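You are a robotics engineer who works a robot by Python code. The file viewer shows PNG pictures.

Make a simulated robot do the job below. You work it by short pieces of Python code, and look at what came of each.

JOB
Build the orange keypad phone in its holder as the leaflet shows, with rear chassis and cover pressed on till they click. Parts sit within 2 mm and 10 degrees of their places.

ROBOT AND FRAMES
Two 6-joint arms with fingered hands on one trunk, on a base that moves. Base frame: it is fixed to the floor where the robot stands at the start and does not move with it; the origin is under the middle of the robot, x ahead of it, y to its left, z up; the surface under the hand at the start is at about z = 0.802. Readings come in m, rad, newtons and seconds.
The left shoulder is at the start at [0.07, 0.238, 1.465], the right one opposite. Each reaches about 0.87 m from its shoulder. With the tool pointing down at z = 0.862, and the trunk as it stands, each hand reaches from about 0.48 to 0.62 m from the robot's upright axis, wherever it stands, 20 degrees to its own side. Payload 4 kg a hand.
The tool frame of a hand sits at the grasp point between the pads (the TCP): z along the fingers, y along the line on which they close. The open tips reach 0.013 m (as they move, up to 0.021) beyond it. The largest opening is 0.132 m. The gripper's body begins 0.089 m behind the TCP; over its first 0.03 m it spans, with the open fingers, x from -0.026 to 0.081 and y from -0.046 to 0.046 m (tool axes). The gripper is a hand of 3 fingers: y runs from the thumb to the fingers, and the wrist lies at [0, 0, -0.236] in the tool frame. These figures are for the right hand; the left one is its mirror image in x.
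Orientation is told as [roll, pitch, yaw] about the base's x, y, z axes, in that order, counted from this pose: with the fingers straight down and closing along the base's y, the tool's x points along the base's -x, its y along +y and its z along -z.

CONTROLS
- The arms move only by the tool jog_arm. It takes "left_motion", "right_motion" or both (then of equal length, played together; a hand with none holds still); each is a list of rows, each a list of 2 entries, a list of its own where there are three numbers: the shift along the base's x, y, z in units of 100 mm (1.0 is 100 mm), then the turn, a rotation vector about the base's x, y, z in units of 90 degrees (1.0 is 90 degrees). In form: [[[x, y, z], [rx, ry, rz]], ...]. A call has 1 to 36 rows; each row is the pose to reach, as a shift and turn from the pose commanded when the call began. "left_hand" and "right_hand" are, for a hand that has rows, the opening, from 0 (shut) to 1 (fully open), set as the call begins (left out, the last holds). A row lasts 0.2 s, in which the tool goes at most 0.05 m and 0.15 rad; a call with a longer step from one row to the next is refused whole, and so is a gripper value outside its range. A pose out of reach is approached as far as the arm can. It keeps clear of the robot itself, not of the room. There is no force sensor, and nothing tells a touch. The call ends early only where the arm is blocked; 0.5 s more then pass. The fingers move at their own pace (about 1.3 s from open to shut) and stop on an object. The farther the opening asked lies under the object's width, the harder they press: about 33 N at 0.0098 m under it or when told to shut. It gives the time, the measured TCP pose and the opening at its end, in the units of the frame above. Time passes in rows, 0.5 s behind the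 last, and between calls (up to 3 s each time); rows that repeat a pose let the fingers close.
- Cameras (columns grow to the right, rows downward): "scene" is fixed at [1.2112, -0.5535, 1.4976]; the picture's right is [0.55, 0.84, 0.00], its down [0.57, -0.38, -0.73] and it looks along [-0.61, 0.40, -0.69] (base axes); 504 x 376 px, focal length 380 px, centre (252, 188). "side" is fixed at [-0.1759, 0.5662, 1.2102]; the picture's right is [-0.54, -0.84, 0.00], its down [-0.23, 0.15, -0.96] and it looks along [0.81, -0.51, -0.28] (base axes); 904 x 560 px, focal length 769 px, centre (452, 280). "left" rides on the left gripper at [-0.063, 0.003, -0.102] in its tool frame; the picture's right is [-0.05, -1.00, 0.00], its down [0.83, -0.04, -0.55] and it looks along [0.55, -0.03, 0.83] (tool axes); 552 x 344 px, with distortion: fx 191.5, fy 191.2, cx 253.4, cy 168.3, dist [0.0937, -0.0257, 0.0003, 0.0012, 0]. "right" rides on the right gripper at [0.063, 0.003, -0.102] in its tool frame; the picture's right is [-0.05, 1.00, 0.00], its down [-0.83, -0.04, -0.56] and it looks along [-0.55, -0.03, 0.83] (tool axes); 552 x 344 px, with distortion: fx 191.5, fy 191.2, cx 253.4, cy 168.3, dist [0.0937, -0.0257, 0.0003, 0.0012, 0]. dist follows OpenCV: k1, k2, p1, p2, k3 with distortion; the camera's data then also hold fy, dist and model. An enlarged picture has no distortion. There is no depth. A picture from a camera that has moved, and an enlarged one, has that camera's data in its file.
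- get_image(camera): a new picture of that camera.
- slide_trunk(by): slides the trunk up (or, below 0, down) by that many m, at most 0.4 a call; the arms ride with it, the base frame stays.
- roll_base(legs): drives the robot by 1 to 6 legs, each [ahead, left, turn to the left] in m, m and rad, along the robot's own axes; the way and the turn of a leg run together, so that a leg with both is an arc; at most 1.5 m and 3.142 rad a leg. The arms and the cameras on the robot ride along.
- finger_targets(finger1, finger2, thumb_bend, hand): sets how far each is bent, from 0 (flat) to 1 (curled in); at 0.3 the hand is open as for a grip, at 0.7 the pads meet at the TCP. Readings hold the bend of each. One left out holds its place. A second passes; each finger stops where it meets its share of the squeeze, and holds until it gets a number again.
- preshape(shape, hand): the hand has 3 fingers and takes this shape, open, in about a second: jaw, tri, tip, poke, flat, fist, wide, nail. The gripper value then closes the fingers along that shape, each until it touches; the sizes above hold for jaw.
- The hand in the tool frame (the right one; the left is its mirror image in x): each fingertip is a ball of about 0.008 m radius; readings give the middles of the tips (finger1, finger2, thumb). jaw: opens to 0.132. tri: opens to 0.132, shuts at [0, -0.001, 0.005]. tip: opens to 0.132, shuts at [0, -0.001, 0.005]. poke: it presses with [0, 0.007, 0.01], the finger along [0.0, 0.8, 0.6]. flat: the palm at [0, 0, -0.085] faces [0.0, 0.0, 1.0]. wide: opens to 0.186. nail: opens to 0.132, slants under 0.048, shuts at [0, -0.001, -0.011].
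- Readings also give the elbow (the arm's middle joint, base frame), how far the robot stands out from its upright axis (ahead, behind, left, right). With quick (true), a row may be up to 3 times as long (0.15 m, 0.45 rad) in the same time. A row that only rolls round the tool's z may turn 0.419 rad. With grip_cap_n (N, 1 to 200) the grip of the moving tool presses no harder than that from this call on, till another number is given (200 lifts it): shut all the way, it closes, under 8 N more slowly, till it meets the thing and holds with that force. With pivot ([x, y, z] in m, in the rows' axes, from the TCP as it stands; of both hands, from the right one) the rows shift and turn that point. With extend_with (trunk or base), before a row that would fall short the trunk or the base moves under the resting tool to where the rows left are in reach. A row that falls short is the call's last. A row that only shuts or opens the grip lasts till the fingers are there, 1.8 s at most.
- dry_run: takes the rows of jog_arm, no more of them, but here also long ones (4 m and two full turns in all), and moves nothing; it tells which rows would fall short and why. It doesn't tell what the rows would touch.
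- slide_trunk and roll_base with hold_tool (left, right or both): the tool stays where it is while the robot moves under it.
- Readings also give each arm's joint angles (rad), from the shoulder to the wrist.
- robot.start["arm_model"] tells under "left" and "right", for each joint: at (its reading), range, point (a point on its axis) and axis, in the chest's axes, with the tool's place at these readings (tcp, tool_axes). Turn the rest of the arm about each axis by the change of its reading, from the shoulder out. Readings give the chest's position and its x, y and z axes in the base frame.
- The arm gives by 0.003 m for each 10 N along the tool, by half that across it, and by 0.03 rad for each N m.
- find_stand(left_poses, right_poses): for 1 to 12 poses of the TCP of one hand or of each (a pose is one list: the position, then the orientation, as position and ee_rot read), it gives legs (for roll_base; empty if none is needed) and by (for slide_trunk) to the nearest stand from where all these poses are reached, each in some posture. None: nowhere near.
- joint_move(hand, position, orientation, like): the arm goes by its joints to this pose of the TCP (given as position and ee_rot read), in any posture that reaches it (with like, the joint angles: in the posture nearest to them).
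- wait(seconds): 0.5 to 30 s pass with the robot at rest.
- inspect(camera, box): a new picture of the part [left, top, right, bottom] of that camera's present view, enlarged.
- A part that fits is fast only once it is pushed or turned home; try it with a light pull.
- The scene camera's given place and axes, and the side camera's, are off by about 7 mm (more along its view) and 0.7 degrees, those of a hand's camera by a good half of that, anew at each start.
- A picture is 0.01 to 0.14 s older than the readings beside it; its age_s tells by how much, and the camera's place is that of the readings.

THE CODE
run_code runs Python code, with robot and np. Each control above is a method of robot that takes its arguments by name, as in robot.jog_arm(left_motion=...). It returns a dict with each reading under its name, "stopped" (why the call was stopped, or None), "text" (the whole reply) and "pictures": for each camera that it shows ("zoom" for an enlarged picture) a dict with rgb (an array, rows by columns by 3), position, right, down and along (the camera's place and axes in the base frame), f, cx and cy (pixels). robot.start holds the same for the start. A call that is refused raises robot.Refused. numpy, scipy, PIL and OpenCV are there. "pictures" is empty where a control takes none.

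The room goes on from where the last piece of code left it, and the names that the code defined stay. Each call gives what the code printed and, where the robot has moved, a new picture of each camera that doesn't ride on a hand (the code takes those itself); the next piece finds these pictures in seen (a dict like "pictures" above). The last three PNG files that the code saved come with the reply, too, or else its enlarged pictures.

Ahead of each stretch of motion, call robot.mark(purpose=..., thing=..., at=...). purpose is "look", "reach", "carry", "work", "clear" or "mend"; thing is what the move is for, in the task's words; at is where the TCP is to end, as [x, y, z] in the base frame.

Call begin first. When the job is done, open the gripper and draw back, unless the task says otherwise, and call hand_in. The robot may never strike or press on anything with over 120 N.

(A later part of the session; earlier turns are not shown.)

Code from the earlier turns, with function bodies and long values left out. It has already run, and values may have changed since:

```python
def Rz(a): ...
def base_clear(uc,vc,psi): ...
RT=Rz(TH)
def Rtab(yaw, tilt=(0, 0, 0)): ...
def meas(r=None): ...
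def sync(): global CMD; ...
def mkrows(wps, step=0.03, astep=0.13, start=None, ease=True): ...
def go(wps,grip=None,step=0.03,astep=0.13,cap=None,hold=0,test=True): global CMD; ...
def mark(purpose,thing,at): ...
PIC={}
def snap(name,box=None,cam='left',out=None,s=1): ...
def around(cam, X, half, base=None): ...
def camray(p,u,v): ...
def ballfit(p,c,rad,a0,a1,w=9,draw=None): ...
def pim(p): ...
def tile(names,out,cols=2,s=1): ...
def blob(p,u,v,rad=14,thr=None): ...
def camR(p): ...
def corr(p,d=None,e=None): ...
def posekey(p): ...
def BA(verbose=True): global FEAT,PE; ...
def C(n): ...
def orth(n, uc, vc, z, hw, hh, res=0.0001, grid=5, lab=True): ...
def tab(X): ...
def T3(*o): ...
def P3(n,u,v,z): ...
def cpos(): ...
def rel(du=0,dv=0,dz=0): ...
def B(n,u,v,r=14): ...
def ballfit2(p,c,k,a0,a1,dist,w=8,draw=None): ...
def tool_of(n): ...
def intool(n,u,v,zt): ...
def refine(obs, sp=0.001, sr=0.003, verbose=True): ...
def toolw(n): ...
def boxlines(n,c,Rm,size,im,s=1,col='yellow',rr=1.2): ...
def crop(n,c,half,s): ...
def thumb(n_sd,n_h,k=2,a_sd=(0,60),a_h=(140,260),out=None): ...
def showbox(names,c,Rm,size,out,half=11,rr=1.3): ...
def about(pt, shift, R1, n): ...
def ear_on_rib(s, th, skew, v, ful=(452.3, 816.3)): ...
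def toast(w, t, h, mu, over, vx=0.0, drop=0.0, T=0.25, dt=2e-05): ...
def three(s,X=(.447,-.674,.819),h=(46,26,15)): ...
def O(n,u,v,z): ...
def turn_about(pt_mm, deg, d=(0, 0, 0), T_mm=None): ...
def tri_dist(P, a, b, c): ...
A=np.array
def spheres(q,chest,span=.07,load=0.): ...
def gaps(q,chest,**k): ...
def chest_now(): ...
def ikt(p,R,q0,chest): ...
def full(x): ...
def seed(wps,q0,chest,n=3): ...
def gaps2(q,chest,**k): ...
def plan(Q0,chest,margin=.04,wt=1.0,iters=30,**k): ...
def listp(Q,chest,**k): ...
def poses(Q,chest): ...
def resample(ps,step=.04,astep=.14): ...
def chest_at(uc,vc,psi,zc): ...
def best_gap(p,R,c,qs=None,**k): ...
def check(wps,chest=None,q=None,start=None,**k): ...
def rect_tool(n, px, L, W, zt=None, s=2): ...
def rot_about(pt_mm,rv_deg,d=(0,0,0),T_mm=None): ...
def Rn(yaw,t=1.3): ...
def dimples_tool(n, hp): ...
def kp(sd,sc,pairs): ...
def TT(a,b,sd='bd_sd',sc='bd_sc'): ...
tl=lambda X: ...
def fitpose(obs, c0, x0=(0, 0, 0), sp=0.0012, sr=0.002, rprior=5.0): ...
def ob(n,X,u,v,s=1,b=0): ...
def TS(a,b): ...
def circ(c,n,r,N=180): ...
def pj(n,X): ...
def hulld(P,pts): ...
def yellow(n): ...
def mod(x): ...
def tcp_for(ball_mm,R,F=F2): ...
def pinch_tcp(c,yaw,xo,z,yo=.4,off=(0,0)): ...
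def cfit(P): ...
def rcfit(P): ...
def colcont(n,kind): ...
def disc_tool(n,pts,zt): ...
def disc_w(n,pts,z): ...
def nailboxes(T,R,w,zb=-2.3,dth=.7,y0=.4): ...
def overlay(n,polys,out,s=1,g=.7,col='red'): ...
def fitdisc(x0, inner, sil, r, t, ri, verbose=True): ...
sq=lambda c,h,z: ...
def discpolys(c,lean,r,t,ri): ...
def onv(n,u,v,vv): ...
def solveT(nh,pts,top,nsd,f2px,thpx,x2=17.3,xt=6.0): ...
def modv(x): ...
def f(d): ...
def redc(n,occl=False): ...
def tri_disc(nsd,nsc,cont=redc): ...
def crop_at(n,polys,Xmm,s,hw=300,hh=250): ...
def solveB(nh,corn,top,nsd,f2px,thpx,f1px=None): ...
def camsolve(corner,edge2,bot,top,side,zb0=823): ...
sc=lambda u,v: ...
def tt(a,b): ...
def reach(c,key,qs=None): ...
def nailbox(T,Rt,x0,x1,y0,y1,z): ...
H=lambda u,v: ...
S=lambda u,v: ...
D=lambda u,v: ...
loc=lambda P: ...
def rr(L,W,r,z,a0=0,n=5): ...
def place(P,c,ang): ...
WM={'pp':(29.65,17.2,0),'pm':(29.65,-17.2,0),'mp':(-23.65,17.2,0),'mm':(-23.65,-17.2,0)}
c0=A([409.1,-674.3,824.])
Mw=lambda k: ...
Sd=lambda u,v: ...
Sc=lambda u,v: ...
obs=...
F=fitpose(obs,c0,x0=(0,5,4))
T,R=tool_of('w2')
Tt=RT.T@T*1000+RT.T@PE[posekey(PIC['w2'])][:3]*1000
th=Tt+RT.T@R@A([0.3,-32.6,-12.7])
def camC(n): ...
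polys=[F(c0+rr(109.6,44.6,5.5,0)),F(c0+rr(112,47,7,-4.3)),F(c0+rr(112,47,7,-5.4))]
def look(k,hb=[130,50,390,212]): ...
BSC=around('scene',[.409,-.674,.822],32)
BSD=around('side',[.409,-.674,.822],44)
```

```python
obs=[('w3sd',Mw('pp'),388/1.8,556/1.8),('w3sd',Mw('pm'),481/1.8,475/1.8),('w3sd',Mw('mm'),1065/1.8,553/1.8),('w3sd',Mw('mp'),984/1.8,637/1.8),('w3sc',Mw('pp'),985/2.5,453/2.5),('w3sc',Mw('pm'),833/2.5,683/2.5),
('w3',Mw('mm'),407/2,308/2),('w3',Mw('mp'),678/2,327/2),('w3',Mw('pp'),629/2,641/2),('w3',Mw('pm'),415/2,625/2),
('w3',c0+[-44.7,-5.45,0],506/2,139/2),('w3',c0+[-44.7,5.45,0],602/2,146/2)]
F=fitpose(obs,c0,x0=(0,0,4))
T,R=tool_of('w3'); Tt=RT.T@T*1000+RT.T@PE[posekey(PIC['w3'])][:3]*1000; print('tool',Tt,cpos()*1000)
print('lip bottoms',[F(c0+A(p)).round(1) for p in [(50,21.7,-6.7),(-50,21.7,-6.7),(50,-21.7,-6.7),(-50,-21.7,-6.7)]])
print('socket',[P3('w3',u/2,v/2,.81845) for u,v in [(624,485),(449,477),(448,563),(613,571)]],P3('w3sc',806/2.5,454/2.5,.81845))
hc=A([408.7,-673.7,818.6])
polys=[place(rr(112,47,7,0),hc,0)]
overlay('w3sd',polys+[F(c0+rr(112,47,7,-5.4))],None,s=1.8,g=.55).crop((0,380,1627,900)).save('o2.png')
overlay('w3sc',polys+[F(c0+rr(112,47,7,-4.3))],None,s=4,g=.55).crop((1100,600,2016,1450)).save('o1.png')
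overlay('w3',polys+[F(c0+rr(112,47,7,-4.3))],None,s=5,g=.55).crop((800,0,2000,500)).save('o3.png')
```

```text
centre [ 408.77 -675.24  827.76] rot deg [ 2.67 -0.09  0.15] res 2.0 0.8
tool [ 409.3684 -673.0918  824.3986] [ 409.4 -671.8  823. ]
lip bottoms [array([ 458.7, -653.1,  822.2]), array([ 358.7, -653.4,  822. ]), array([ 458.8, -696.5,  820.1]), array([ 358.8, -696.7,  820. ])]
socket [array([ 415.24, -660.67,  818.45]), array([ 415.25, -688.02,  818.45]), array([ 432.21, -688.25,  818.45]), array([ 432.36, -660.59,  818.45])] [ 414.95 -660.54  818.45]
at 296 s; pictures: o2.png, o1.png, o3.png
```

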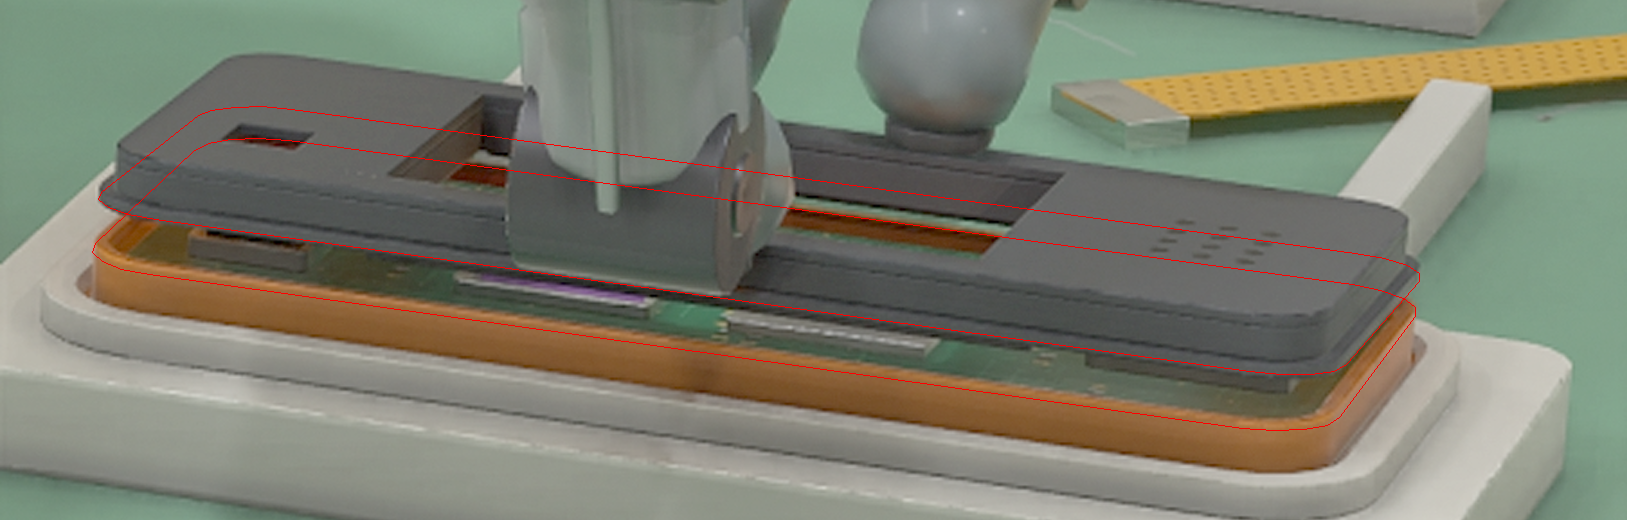

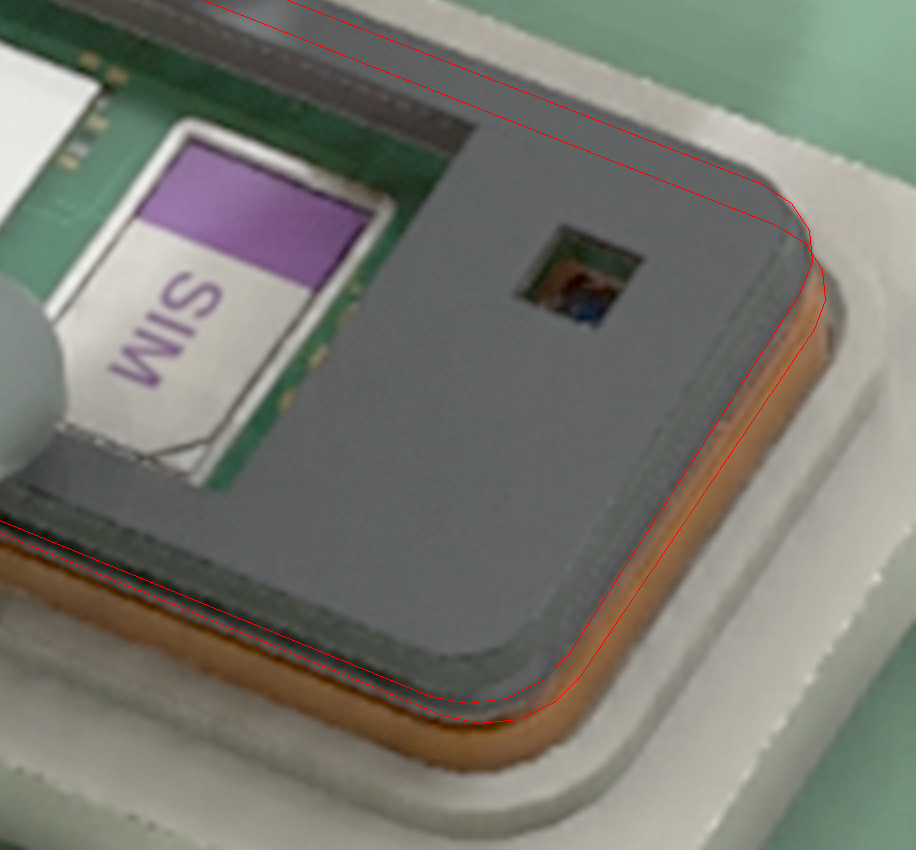

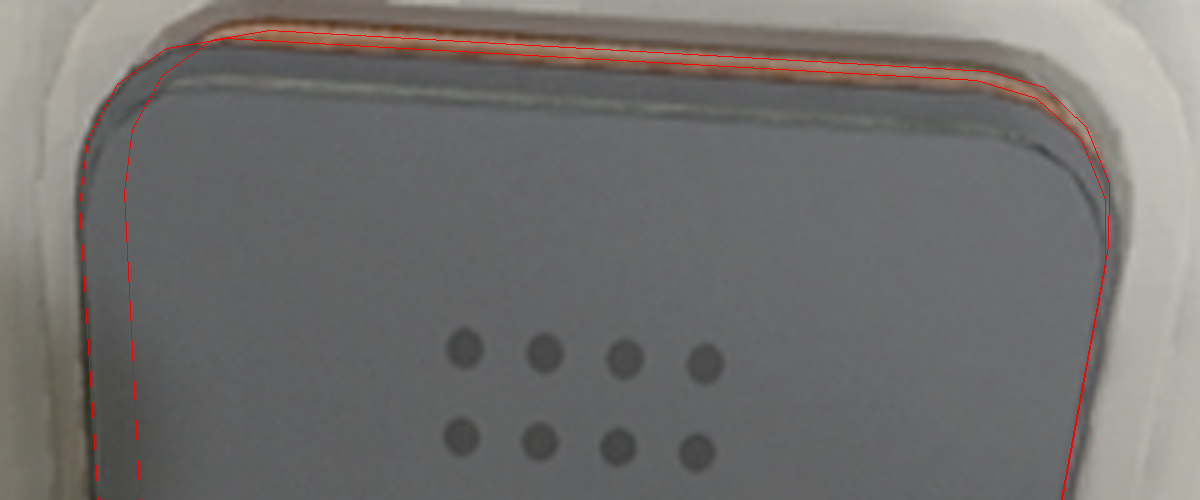

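```python
mark('carry','rear chassis',[.4094,-.671,.8195])
p,R=rot_about([408.75,-674.9,821.1],[-2.6,0,-.15],d=(-.15,1.0,-1.7),T_mm=Tt)
go([(p,R)],hold=1)
look('w4')
```

```text
t 296.9 stopped None | base uv [ 0.0762 -0.2225] psi -75.12 chest [ 0.0799 -0.2227  1.4433]
 L uv [ 0.4079 -0.6717  0.822 ] rpy [   3.2659    0.0573 -180.0274] w 0.0336 q [0.337, -0.066, 0.0, 1.037, -0.051, -1.316, -0.23]
 tips [[-0.012, 0.0249, -0.0112], [0.012, 0.0255, -0.0113], [-0.0004, -0.0257, -0.0124]] [0.65, 0.65, 0.48] nail
 cmd-meas mm [ 1.3605  1.0168 -0.7854] rows 2
at 297 s; pictures: scene, side, w4.png, o1.png, o2.png
```

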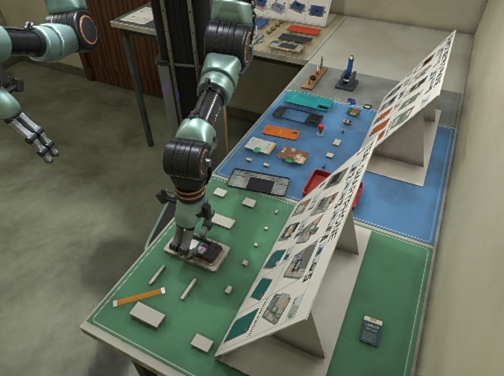

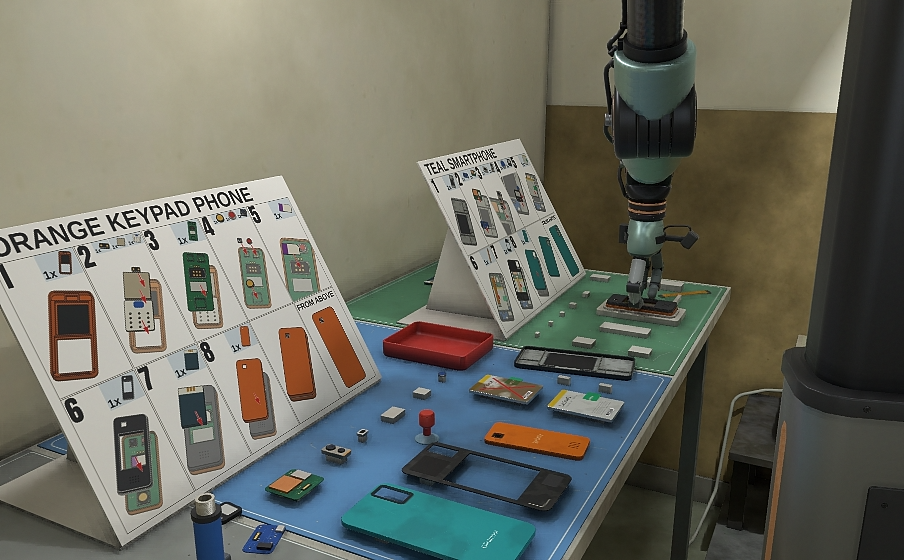

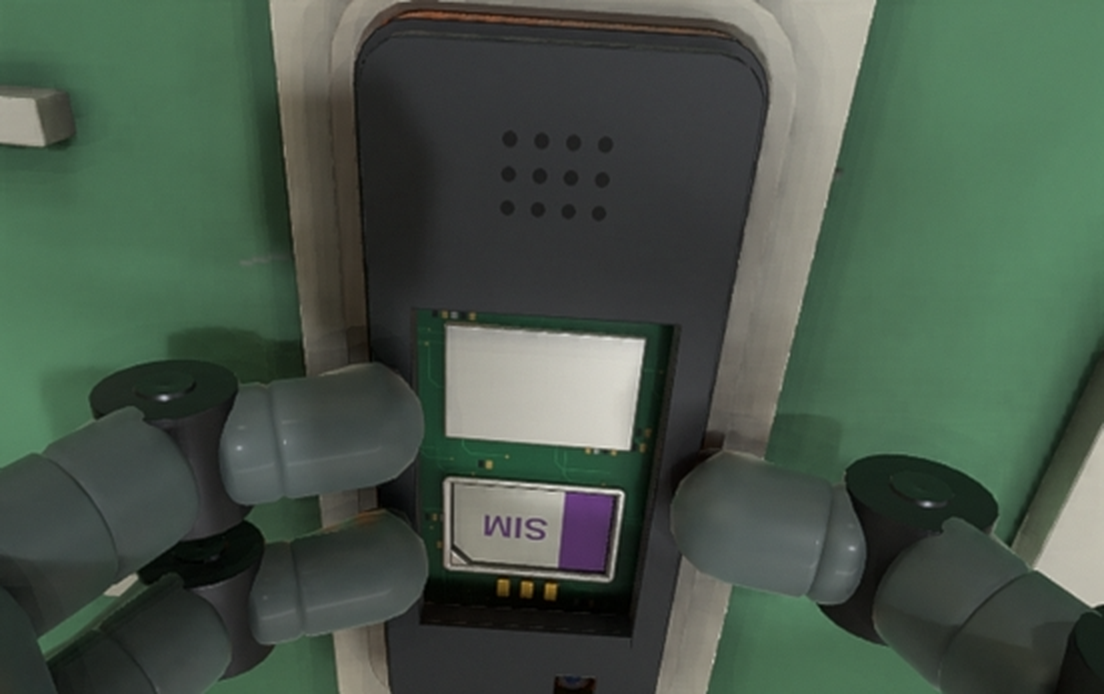

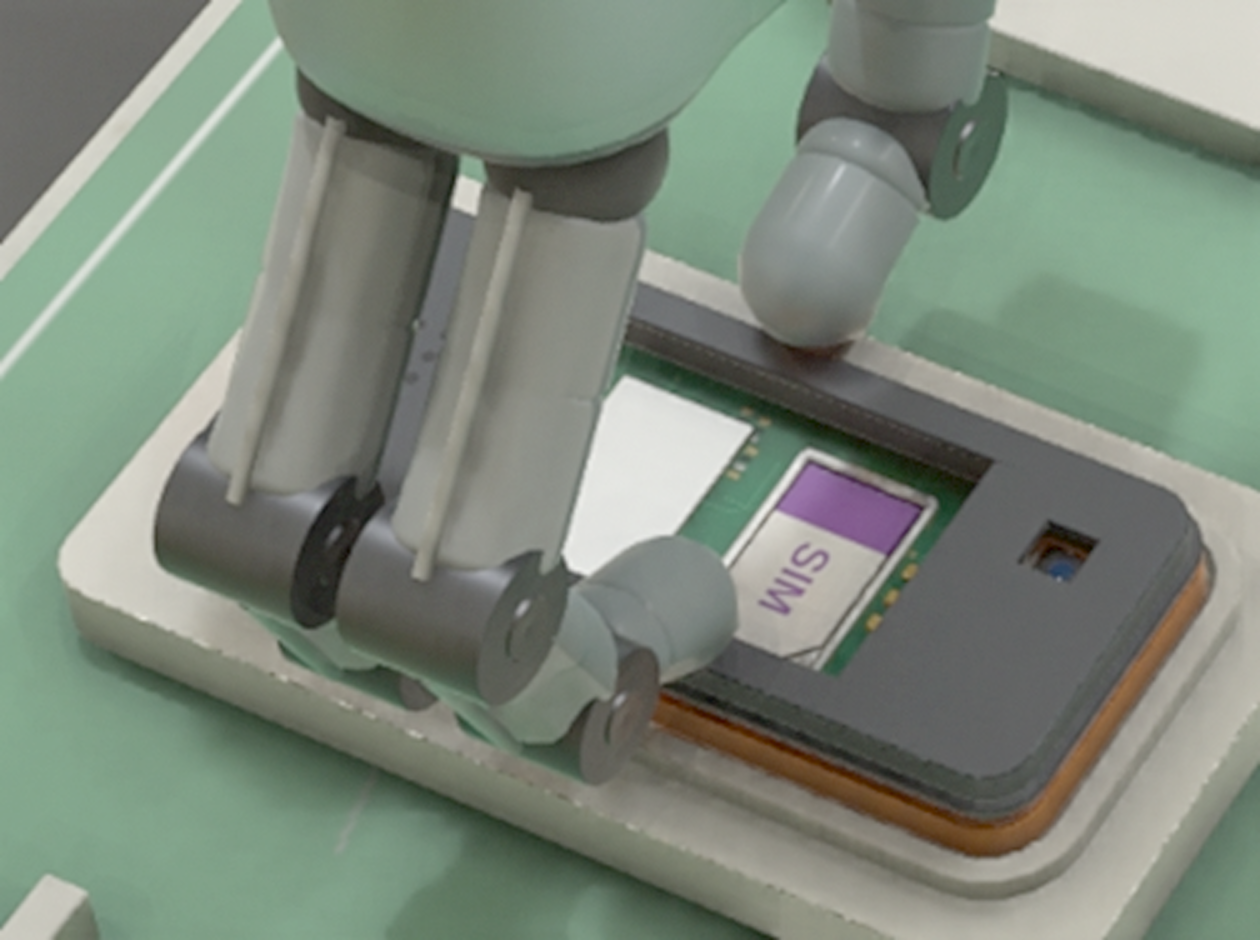

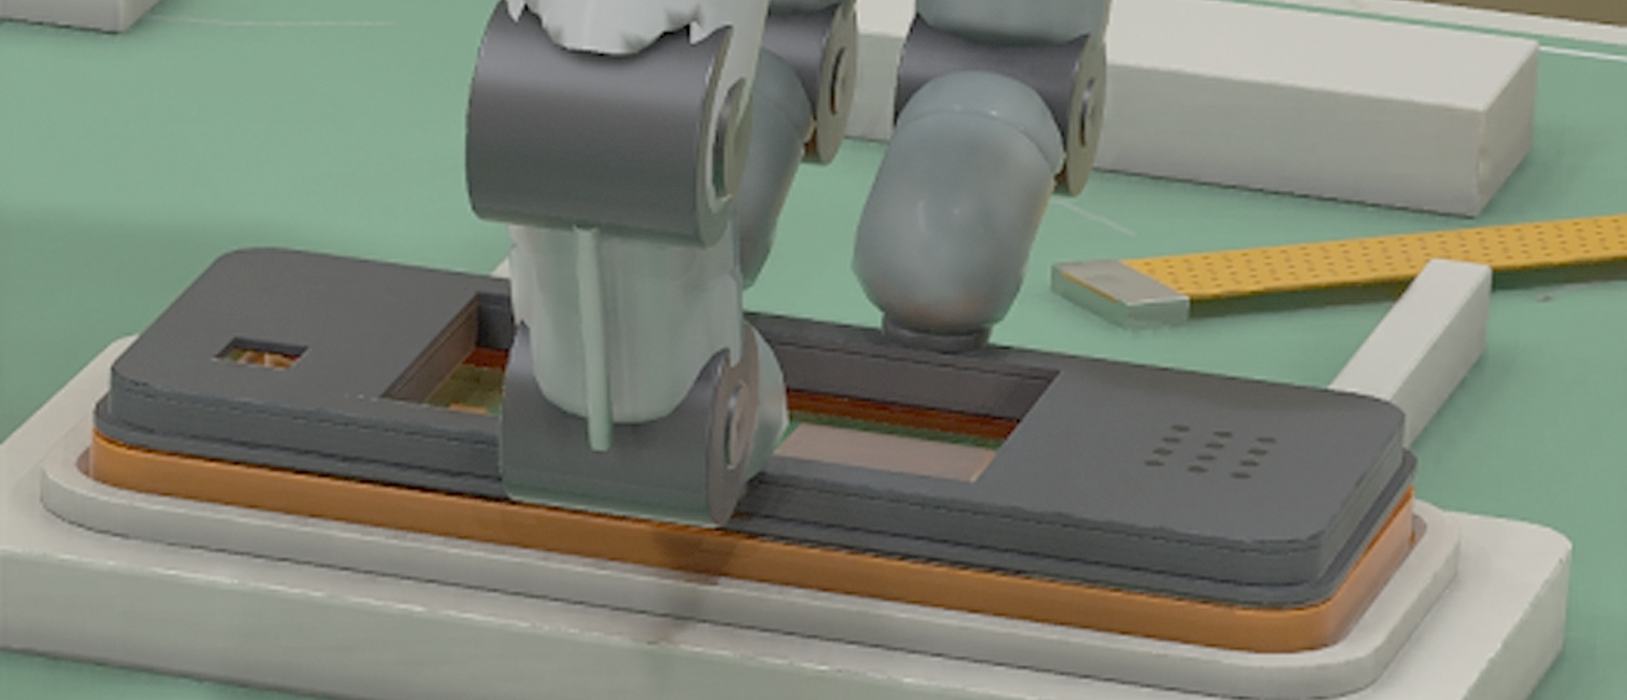

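```python
def fitch(k,sd,sc,hd,spk,zx=2):
    obs=[(k+'sd',Mw(n),u/1.8,(v+200)/1.8) for n,(u,v) in sd.items()]+[(k+'sc',Mw(n),u/2.5,v/2.5) for n,(u,v) in sc.items()]+[(k,Mw(n),u/2,v/2) for n,(u,v) in hd.items()]
    if spk: obs+=[(k,c0+[-44.7,-5.45,0],spk[0][0]/2,spk[0][1]/2),(k,c0+[-44.7,5.45,0],spk[1][0]/2,spk[1][1]/2)]
    F=fitpose(obs,c0,x0=(0,0,zx)); print('lip bottoms',[F(c0+A(p)).round(1) for p in [(50,21.7,-6.7),(-50,21.7,-6.7),(50,-21.7,-6.7),(-50,-21.7,-6.7)]]); return F
F=fitch('w4',dict(pp=(380,398),pm=(476,293),mm=(1060,370),mp=(975,481)),dict(pp=(994,459),pm=(839,676)),dict(mm=(412,307),mp=(681,325),pp=(632,638),pm=(420,622)),[(510,139),(606,145)])
print('socket',[P3('w4',u/2,v/2,.81845) for u,v in [(622,493),(446,480),(445,568),(610,579)]],P3('w4sc',809/2.5,452/2.5,.81845))
hc=A([408.8,-673.7,818.6])
polys=[place(rr(112,47,7,0),hc,0)]
overlay('w4sd',polys+[F(c0+rr(112,47,7,-5.4))],None,s=1.8,g=.55).crop((0,380,1627,900)).save('o2.png')
overlay('w4sc',polys+[F(c0+rr(112,47,7,-4.3))],None,s=4,g=.55).crop((1100,600,2016,1450)).save('o1.png')
```

```text
centre [ 408.71 -673.27  825.45] rot deg [-1.19 -0.07  0.07] res 1.6 0.62
lip bottoms [array([ 458.7, -651.7,  818.4]), array([ 358.7, -651.8,  818.2]), array([ 458.7, -695. ,  819.3]), array([ 358.7, -695.2,  819.1])]
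socket [array([ 415.12, -660.08,  818.45]), array([ 415.12, -687.33,  818.45]), array([ 432.43, -687.59,  818.45]), array([ 432.09, -660.18,  818.45])] [ 415.11 -660.14  818.45]
at 297 s; pictures: o2.png, o1.png
```

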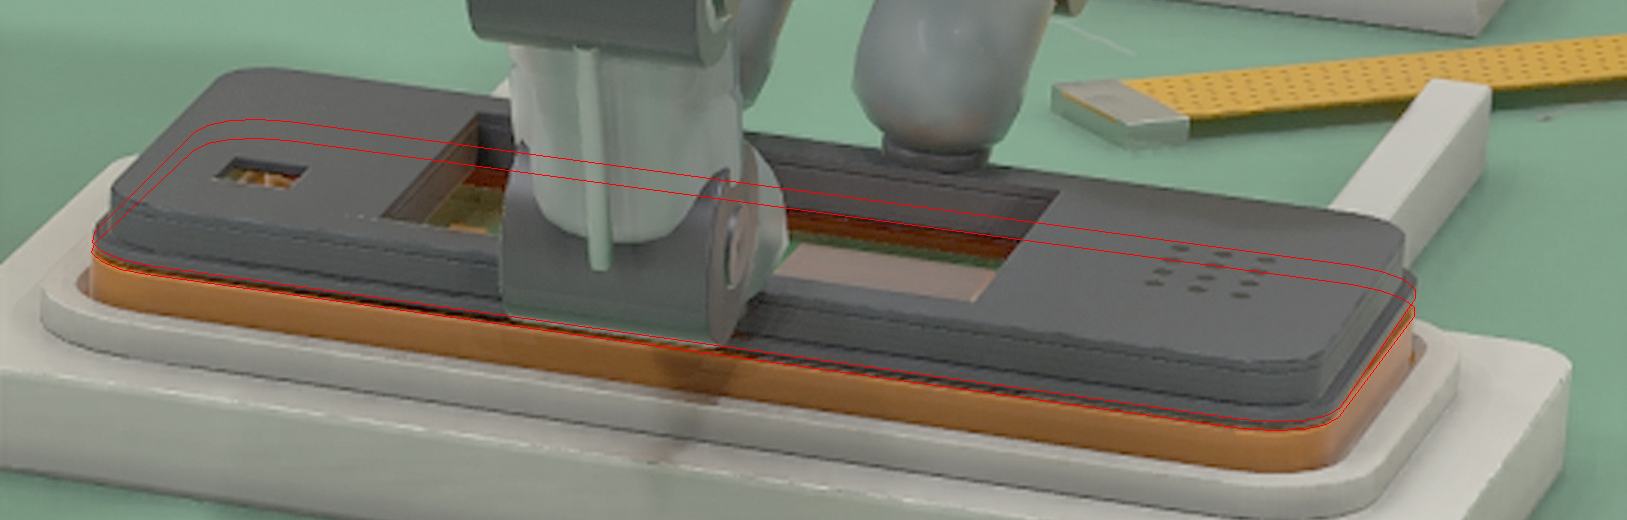

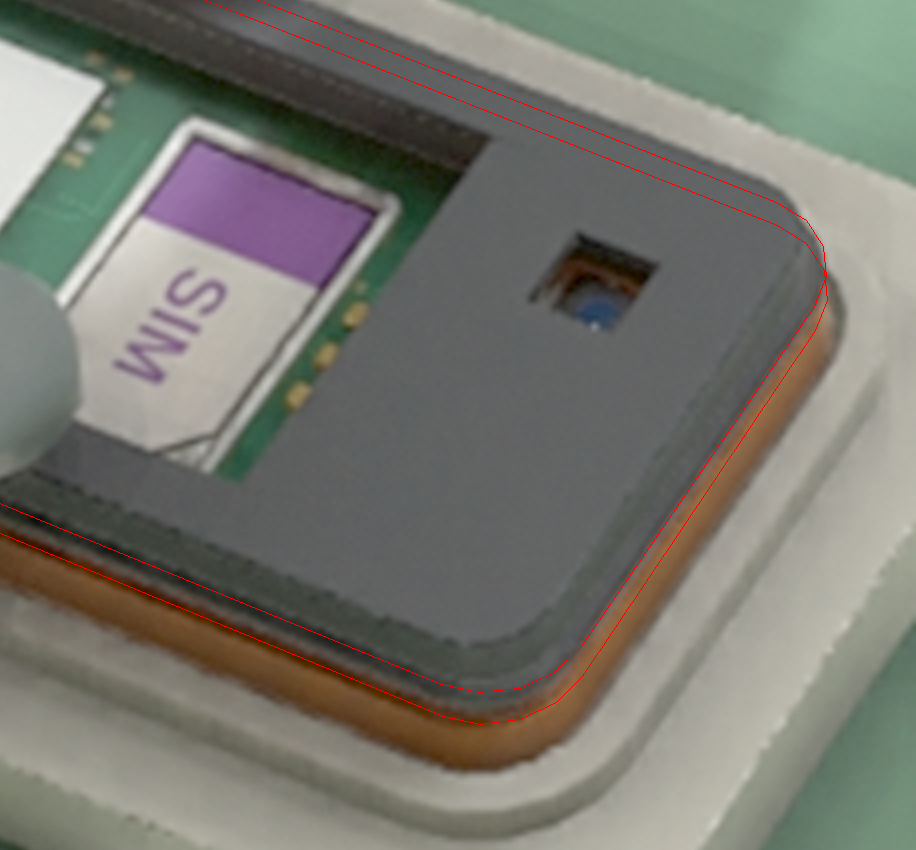

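```python
mark('work','rear chassis',rel(0,0,-8))
p,R=rot_about([408.7,-673.4,819],[.9,0,0],d=(0,-.15,-3.2),T_mm=cpos()*1000+[0,-1.0,1.0])
go([(p,R)],hold=1)
look('w5')
```

```text
t 297.5 stopped None | base uv [ 0.0762 -0.2225] psi -75.12 chest [ 0.0786 -0.2207  1.4427]
 L uv [ 0.4085 -0.6731  0.8195] rpy [   2.521     0.1719 -179.9701] w 0.0337 q [0.36, -0.066, 0.0, 0.998, -0.058, -1.314, -0.227]
 tips [[-0.0123, 0.0239, -0.0107], [0.0125, 0.0236, -0.0108], [-0.0004, -0.0257, -0.0124]] [0.65, 0.65, 0.48] nail
 cmd-meas mm [ 0.7858  2.2016 -1.4584] rows 2
at 298 s; pictures: scene, side, w5.png, o1.png, o2.png
```

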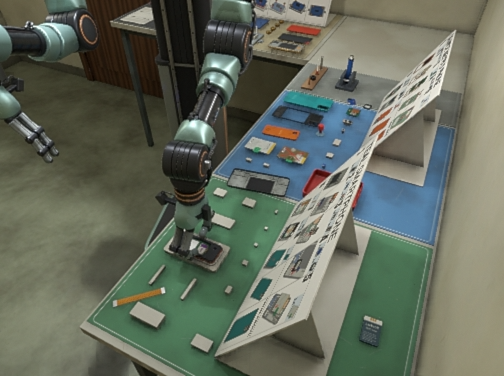

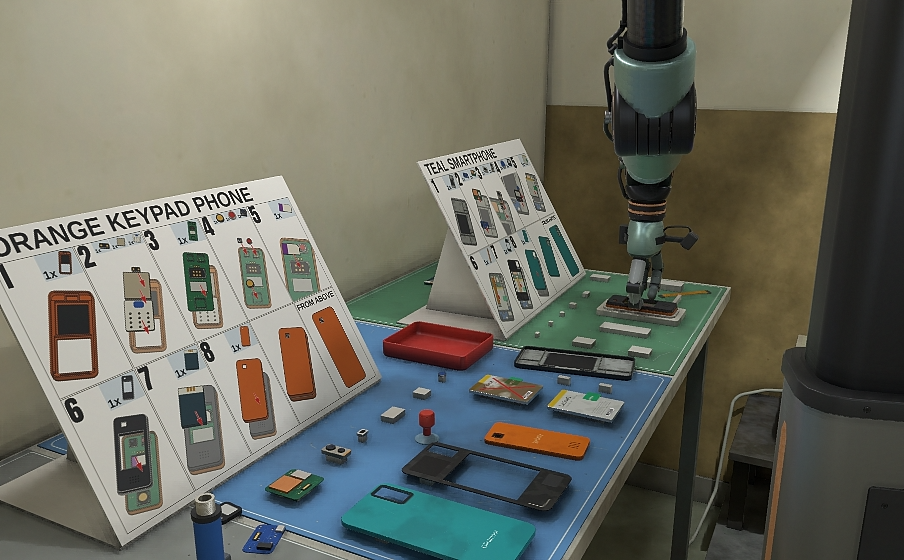

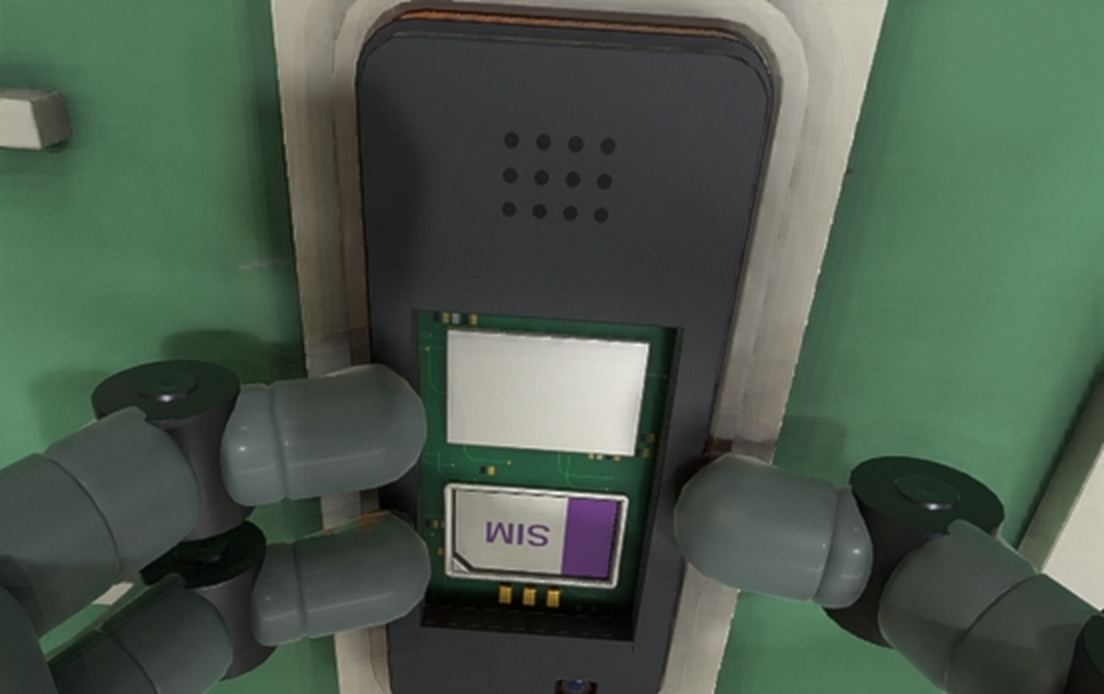

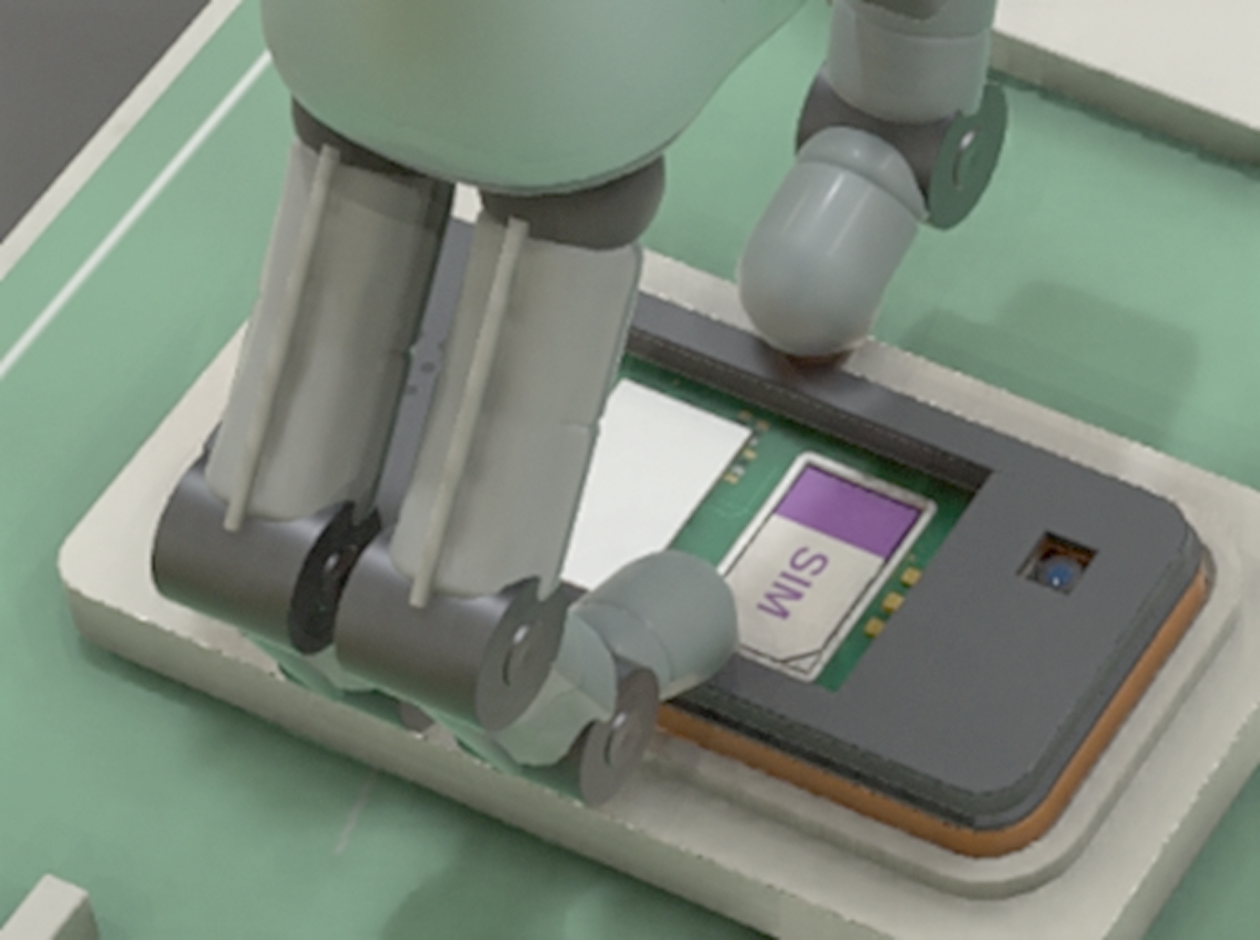

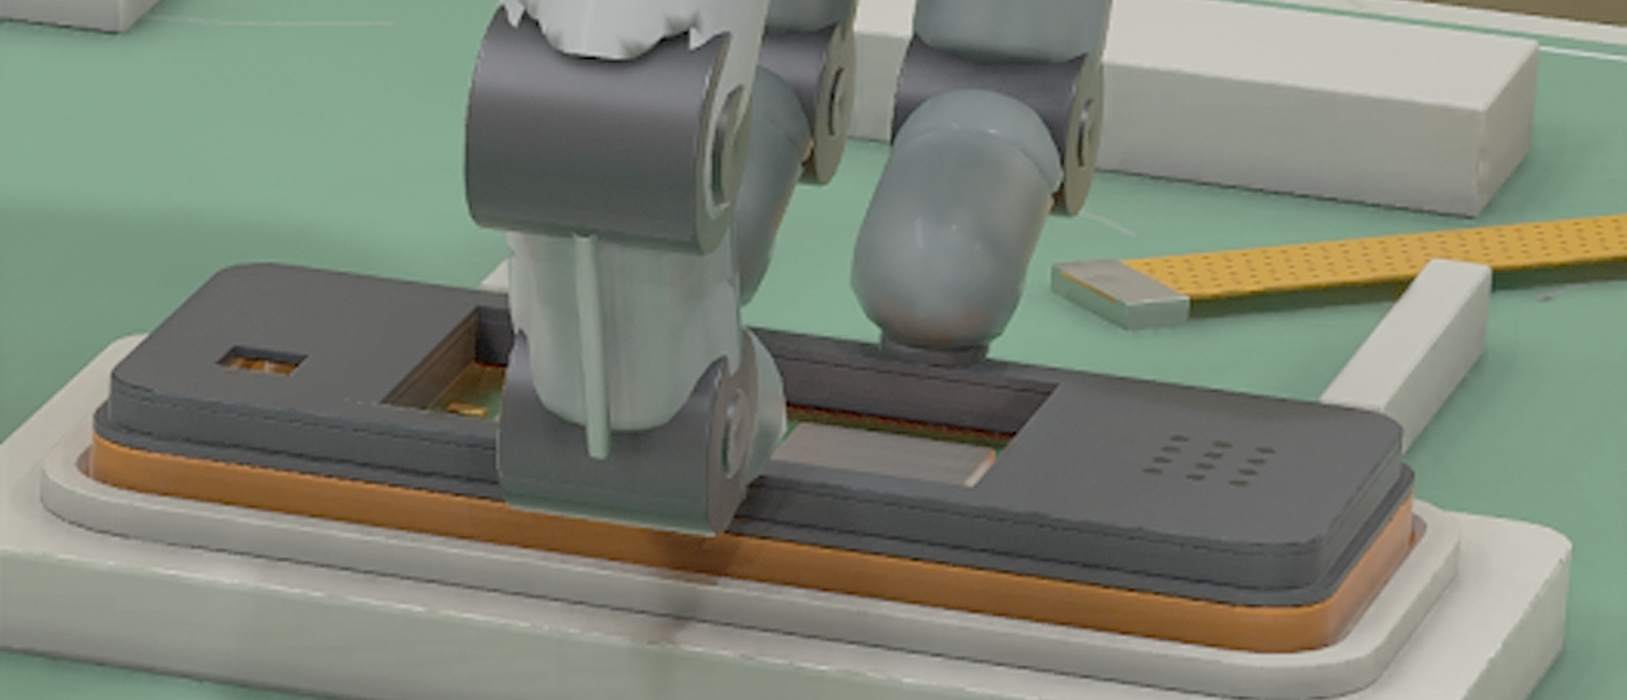

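```python
F=fitch('w5',dict(pp=(380,403),pm=(476,306),mm=(1059,383),mp=(974,487)),dict(pp=(993,469),pm=(837,691)),dict(mm=(413,309),mp=(684,327),pp=(634,642),pm=(422,625)),[(511,141),(608,147)],0)
print('socket',P3('w5sc',807/2.5,456/2.5,.81845))
snap('w5z',around('side',[.362,-.66,.820],12),'side'); overlay('w5z',[],'o3.png',s=1,g=.55)
```

```text
centre [ 408.9  -674.18  824.29] rot deg [ 0.03 -0.14  0.06] res 1.5 0.62
lip bottoms [array([ 458.9, -652.4,  817.7]), array([ 358.9, -652.5,  817.5]), array([ 458.9, -695.8,  817.7]), array([ 358.9, -695.9,  817.5])]
socket [ 415.21 -660.74  818.45]
at 298 s; pictures: o3.png
```

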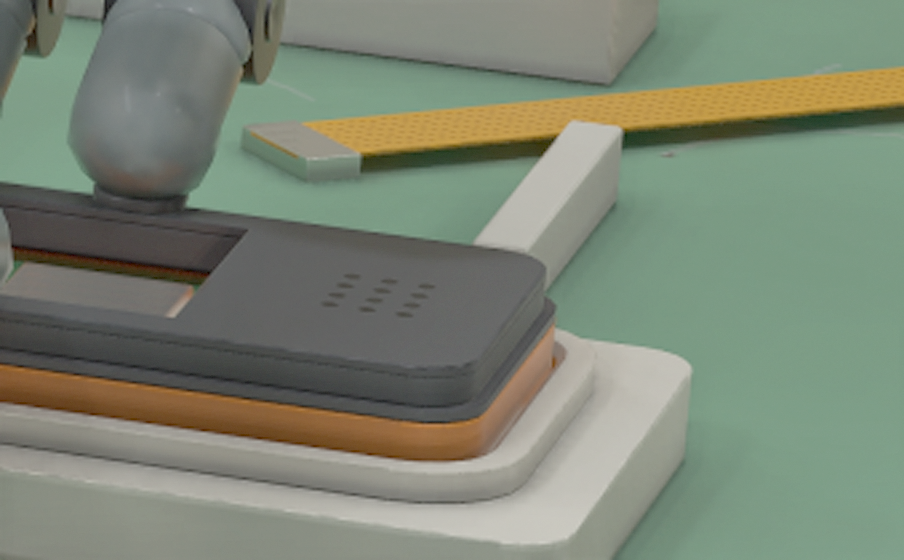

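```python
go([(rel(0,0,-3.5),None),(rel(0,0,-7),None)],step=.004,hold=2)
look('w6')
```

```text
t 298.5 stopped None | base uv [ 0.0761 -0.2223] psi -75.00 chest [ 0.0784 -0.2183  1.4415]
 L uv [ 0.4082 -0.6728  0.8195] rpy [   2.5783    0.2865 -179.9701] w 0.0346 q [0.368, -0.065, 0.0, 0.977, -0.054, -1.302, -0.225]
 tips [[-0.0121, 0.024, -0.012], [0.0125, 0.0236, -0.0108], [-0.0001, -0.0266, -0.0128]] [0.65, 0.65, 0.47] nail
 cmd-meas mm [ 1.0792  1.9119 -8.4584] rows 4
at 299 s; pictures: scene, side, w6.png, o1.png, o2.png
```

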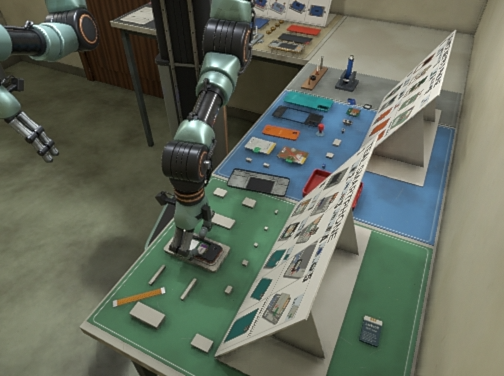

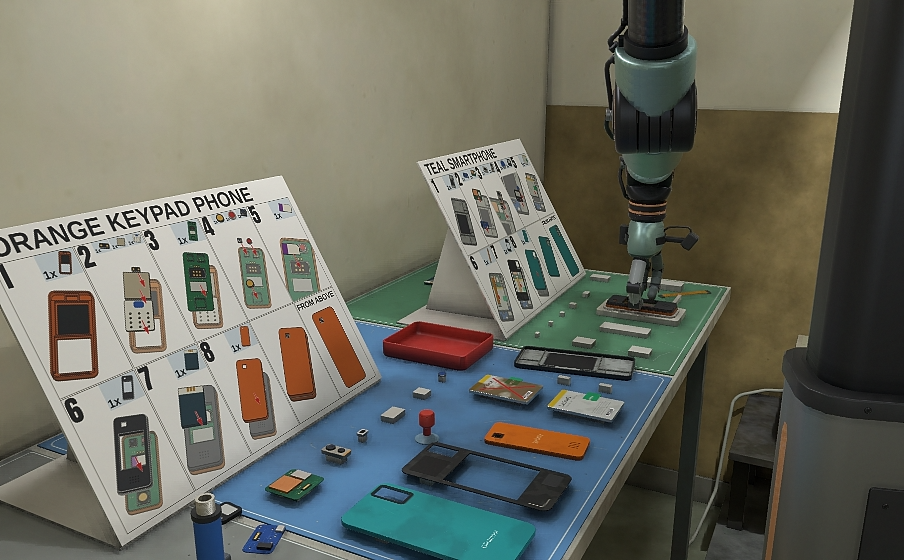

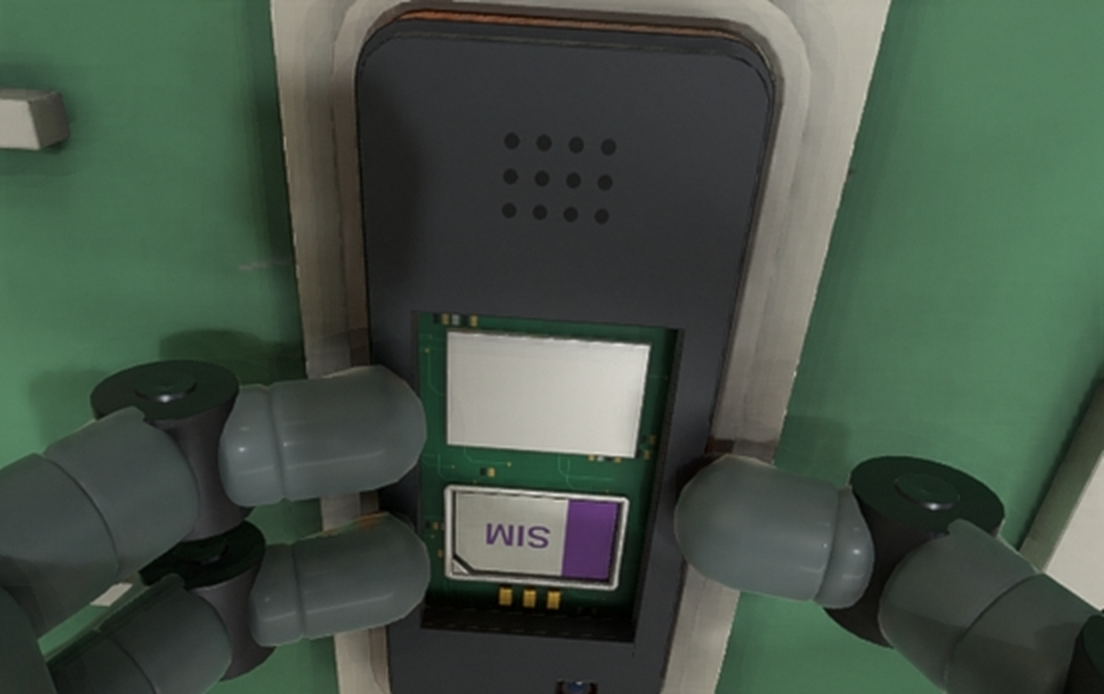

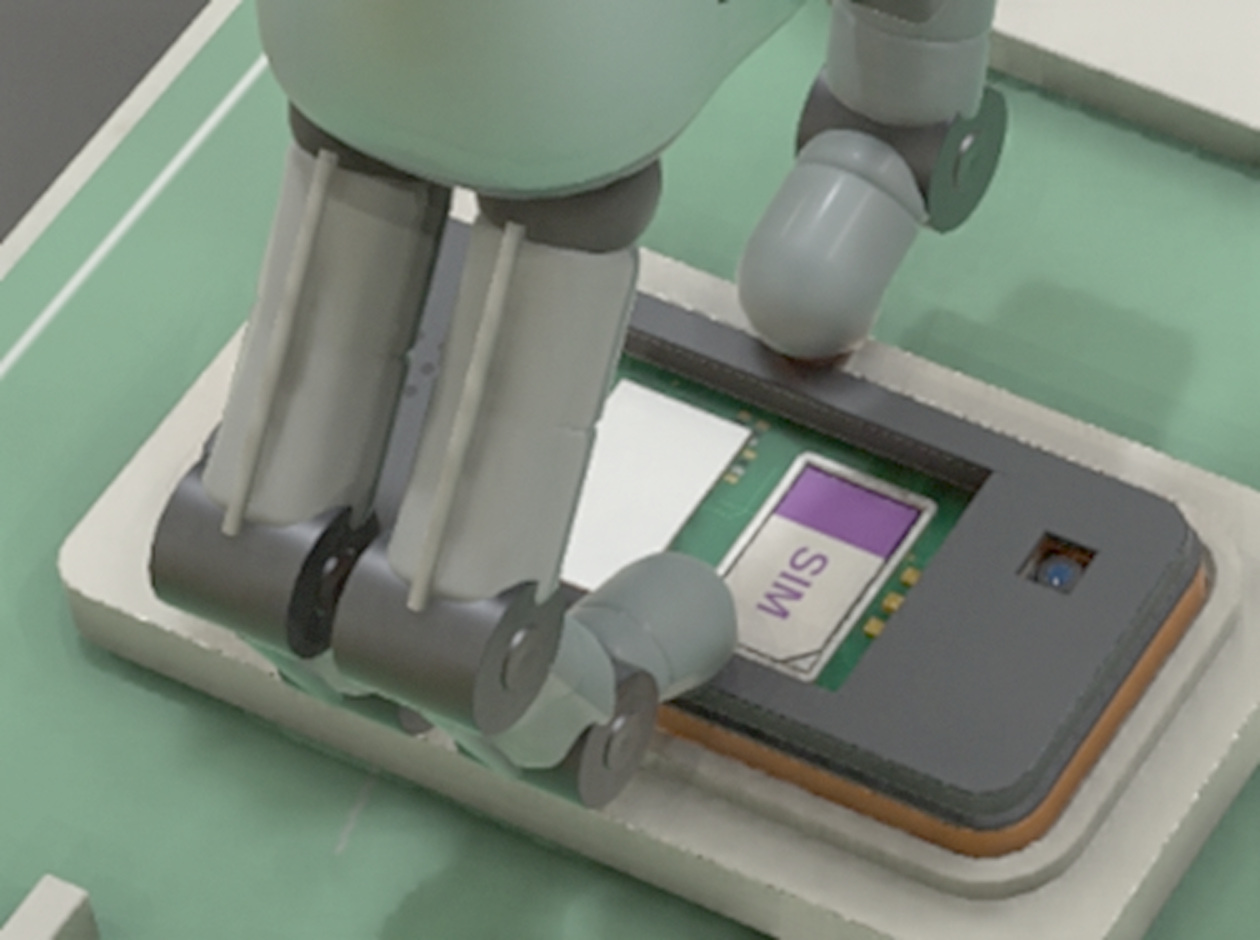

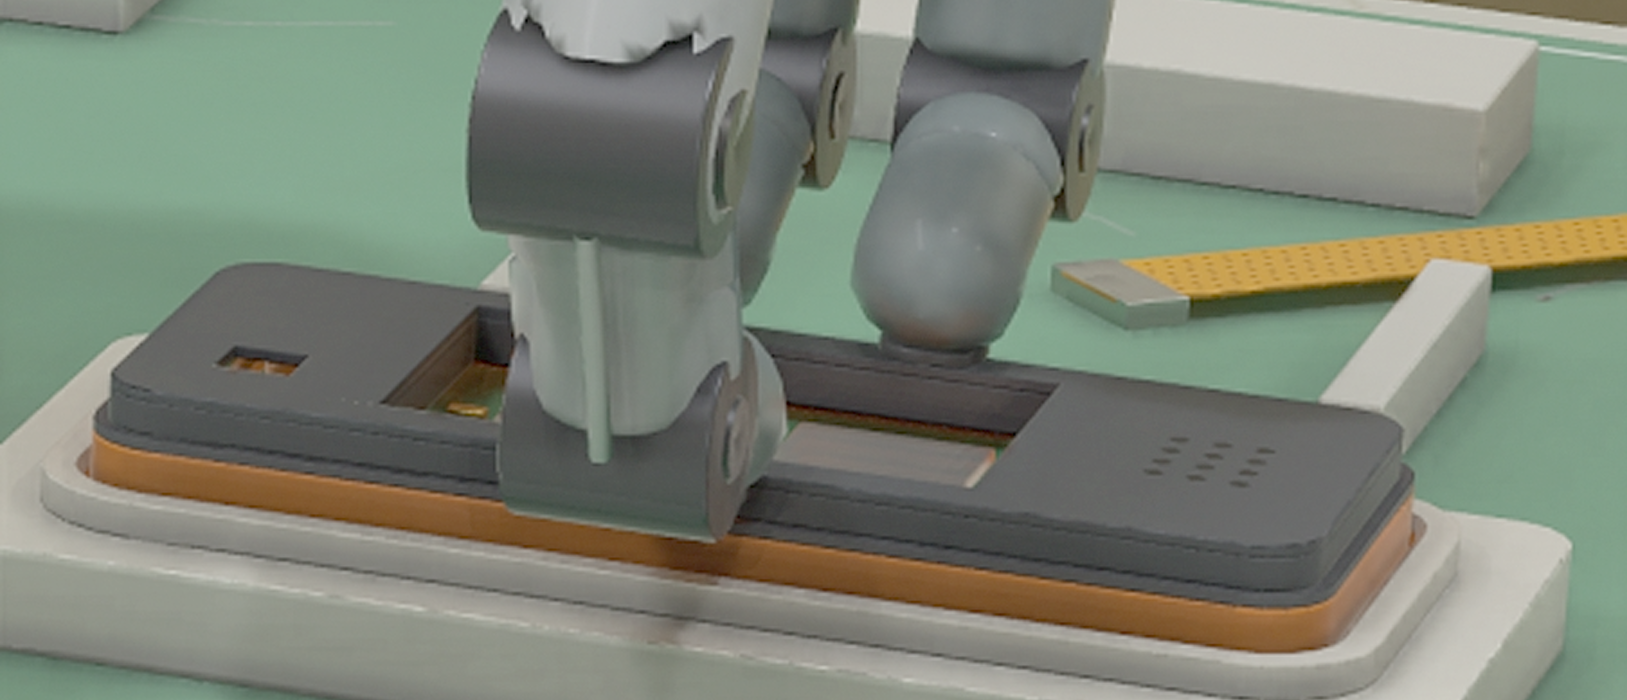

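```python
go([(rel(0,0,5),None),(rel(0,0,10),None)],step=.006,hold=1)
look('w7')
```

```text
t 299.2 stopped None | base uv [ 0.0762 -0.2225] psi -75.12 chest [ 0.0794 -0.2223  1.4409]
 L uv [ 0.4083 -0.6719  0.8225] rpy [   2.2345    0.     -179.9701] w 0.0319 q [0.356, -0.066, 0.0, 1.011, -0.054, -1.326, -0.227]
 tips [[-0.0119, 0.025, -0.0101], [0.012, 0.0245, -0.0097], [-0.0005, -0.0252, -0.0094]] [0.64, 0.64, 0.51] nail
 cmd-meas mm [ 0.9302  1.0706 -1.4584] rows 3
at 299 s; pictures: scene, side, w7.png, o1.png, o2.png
```

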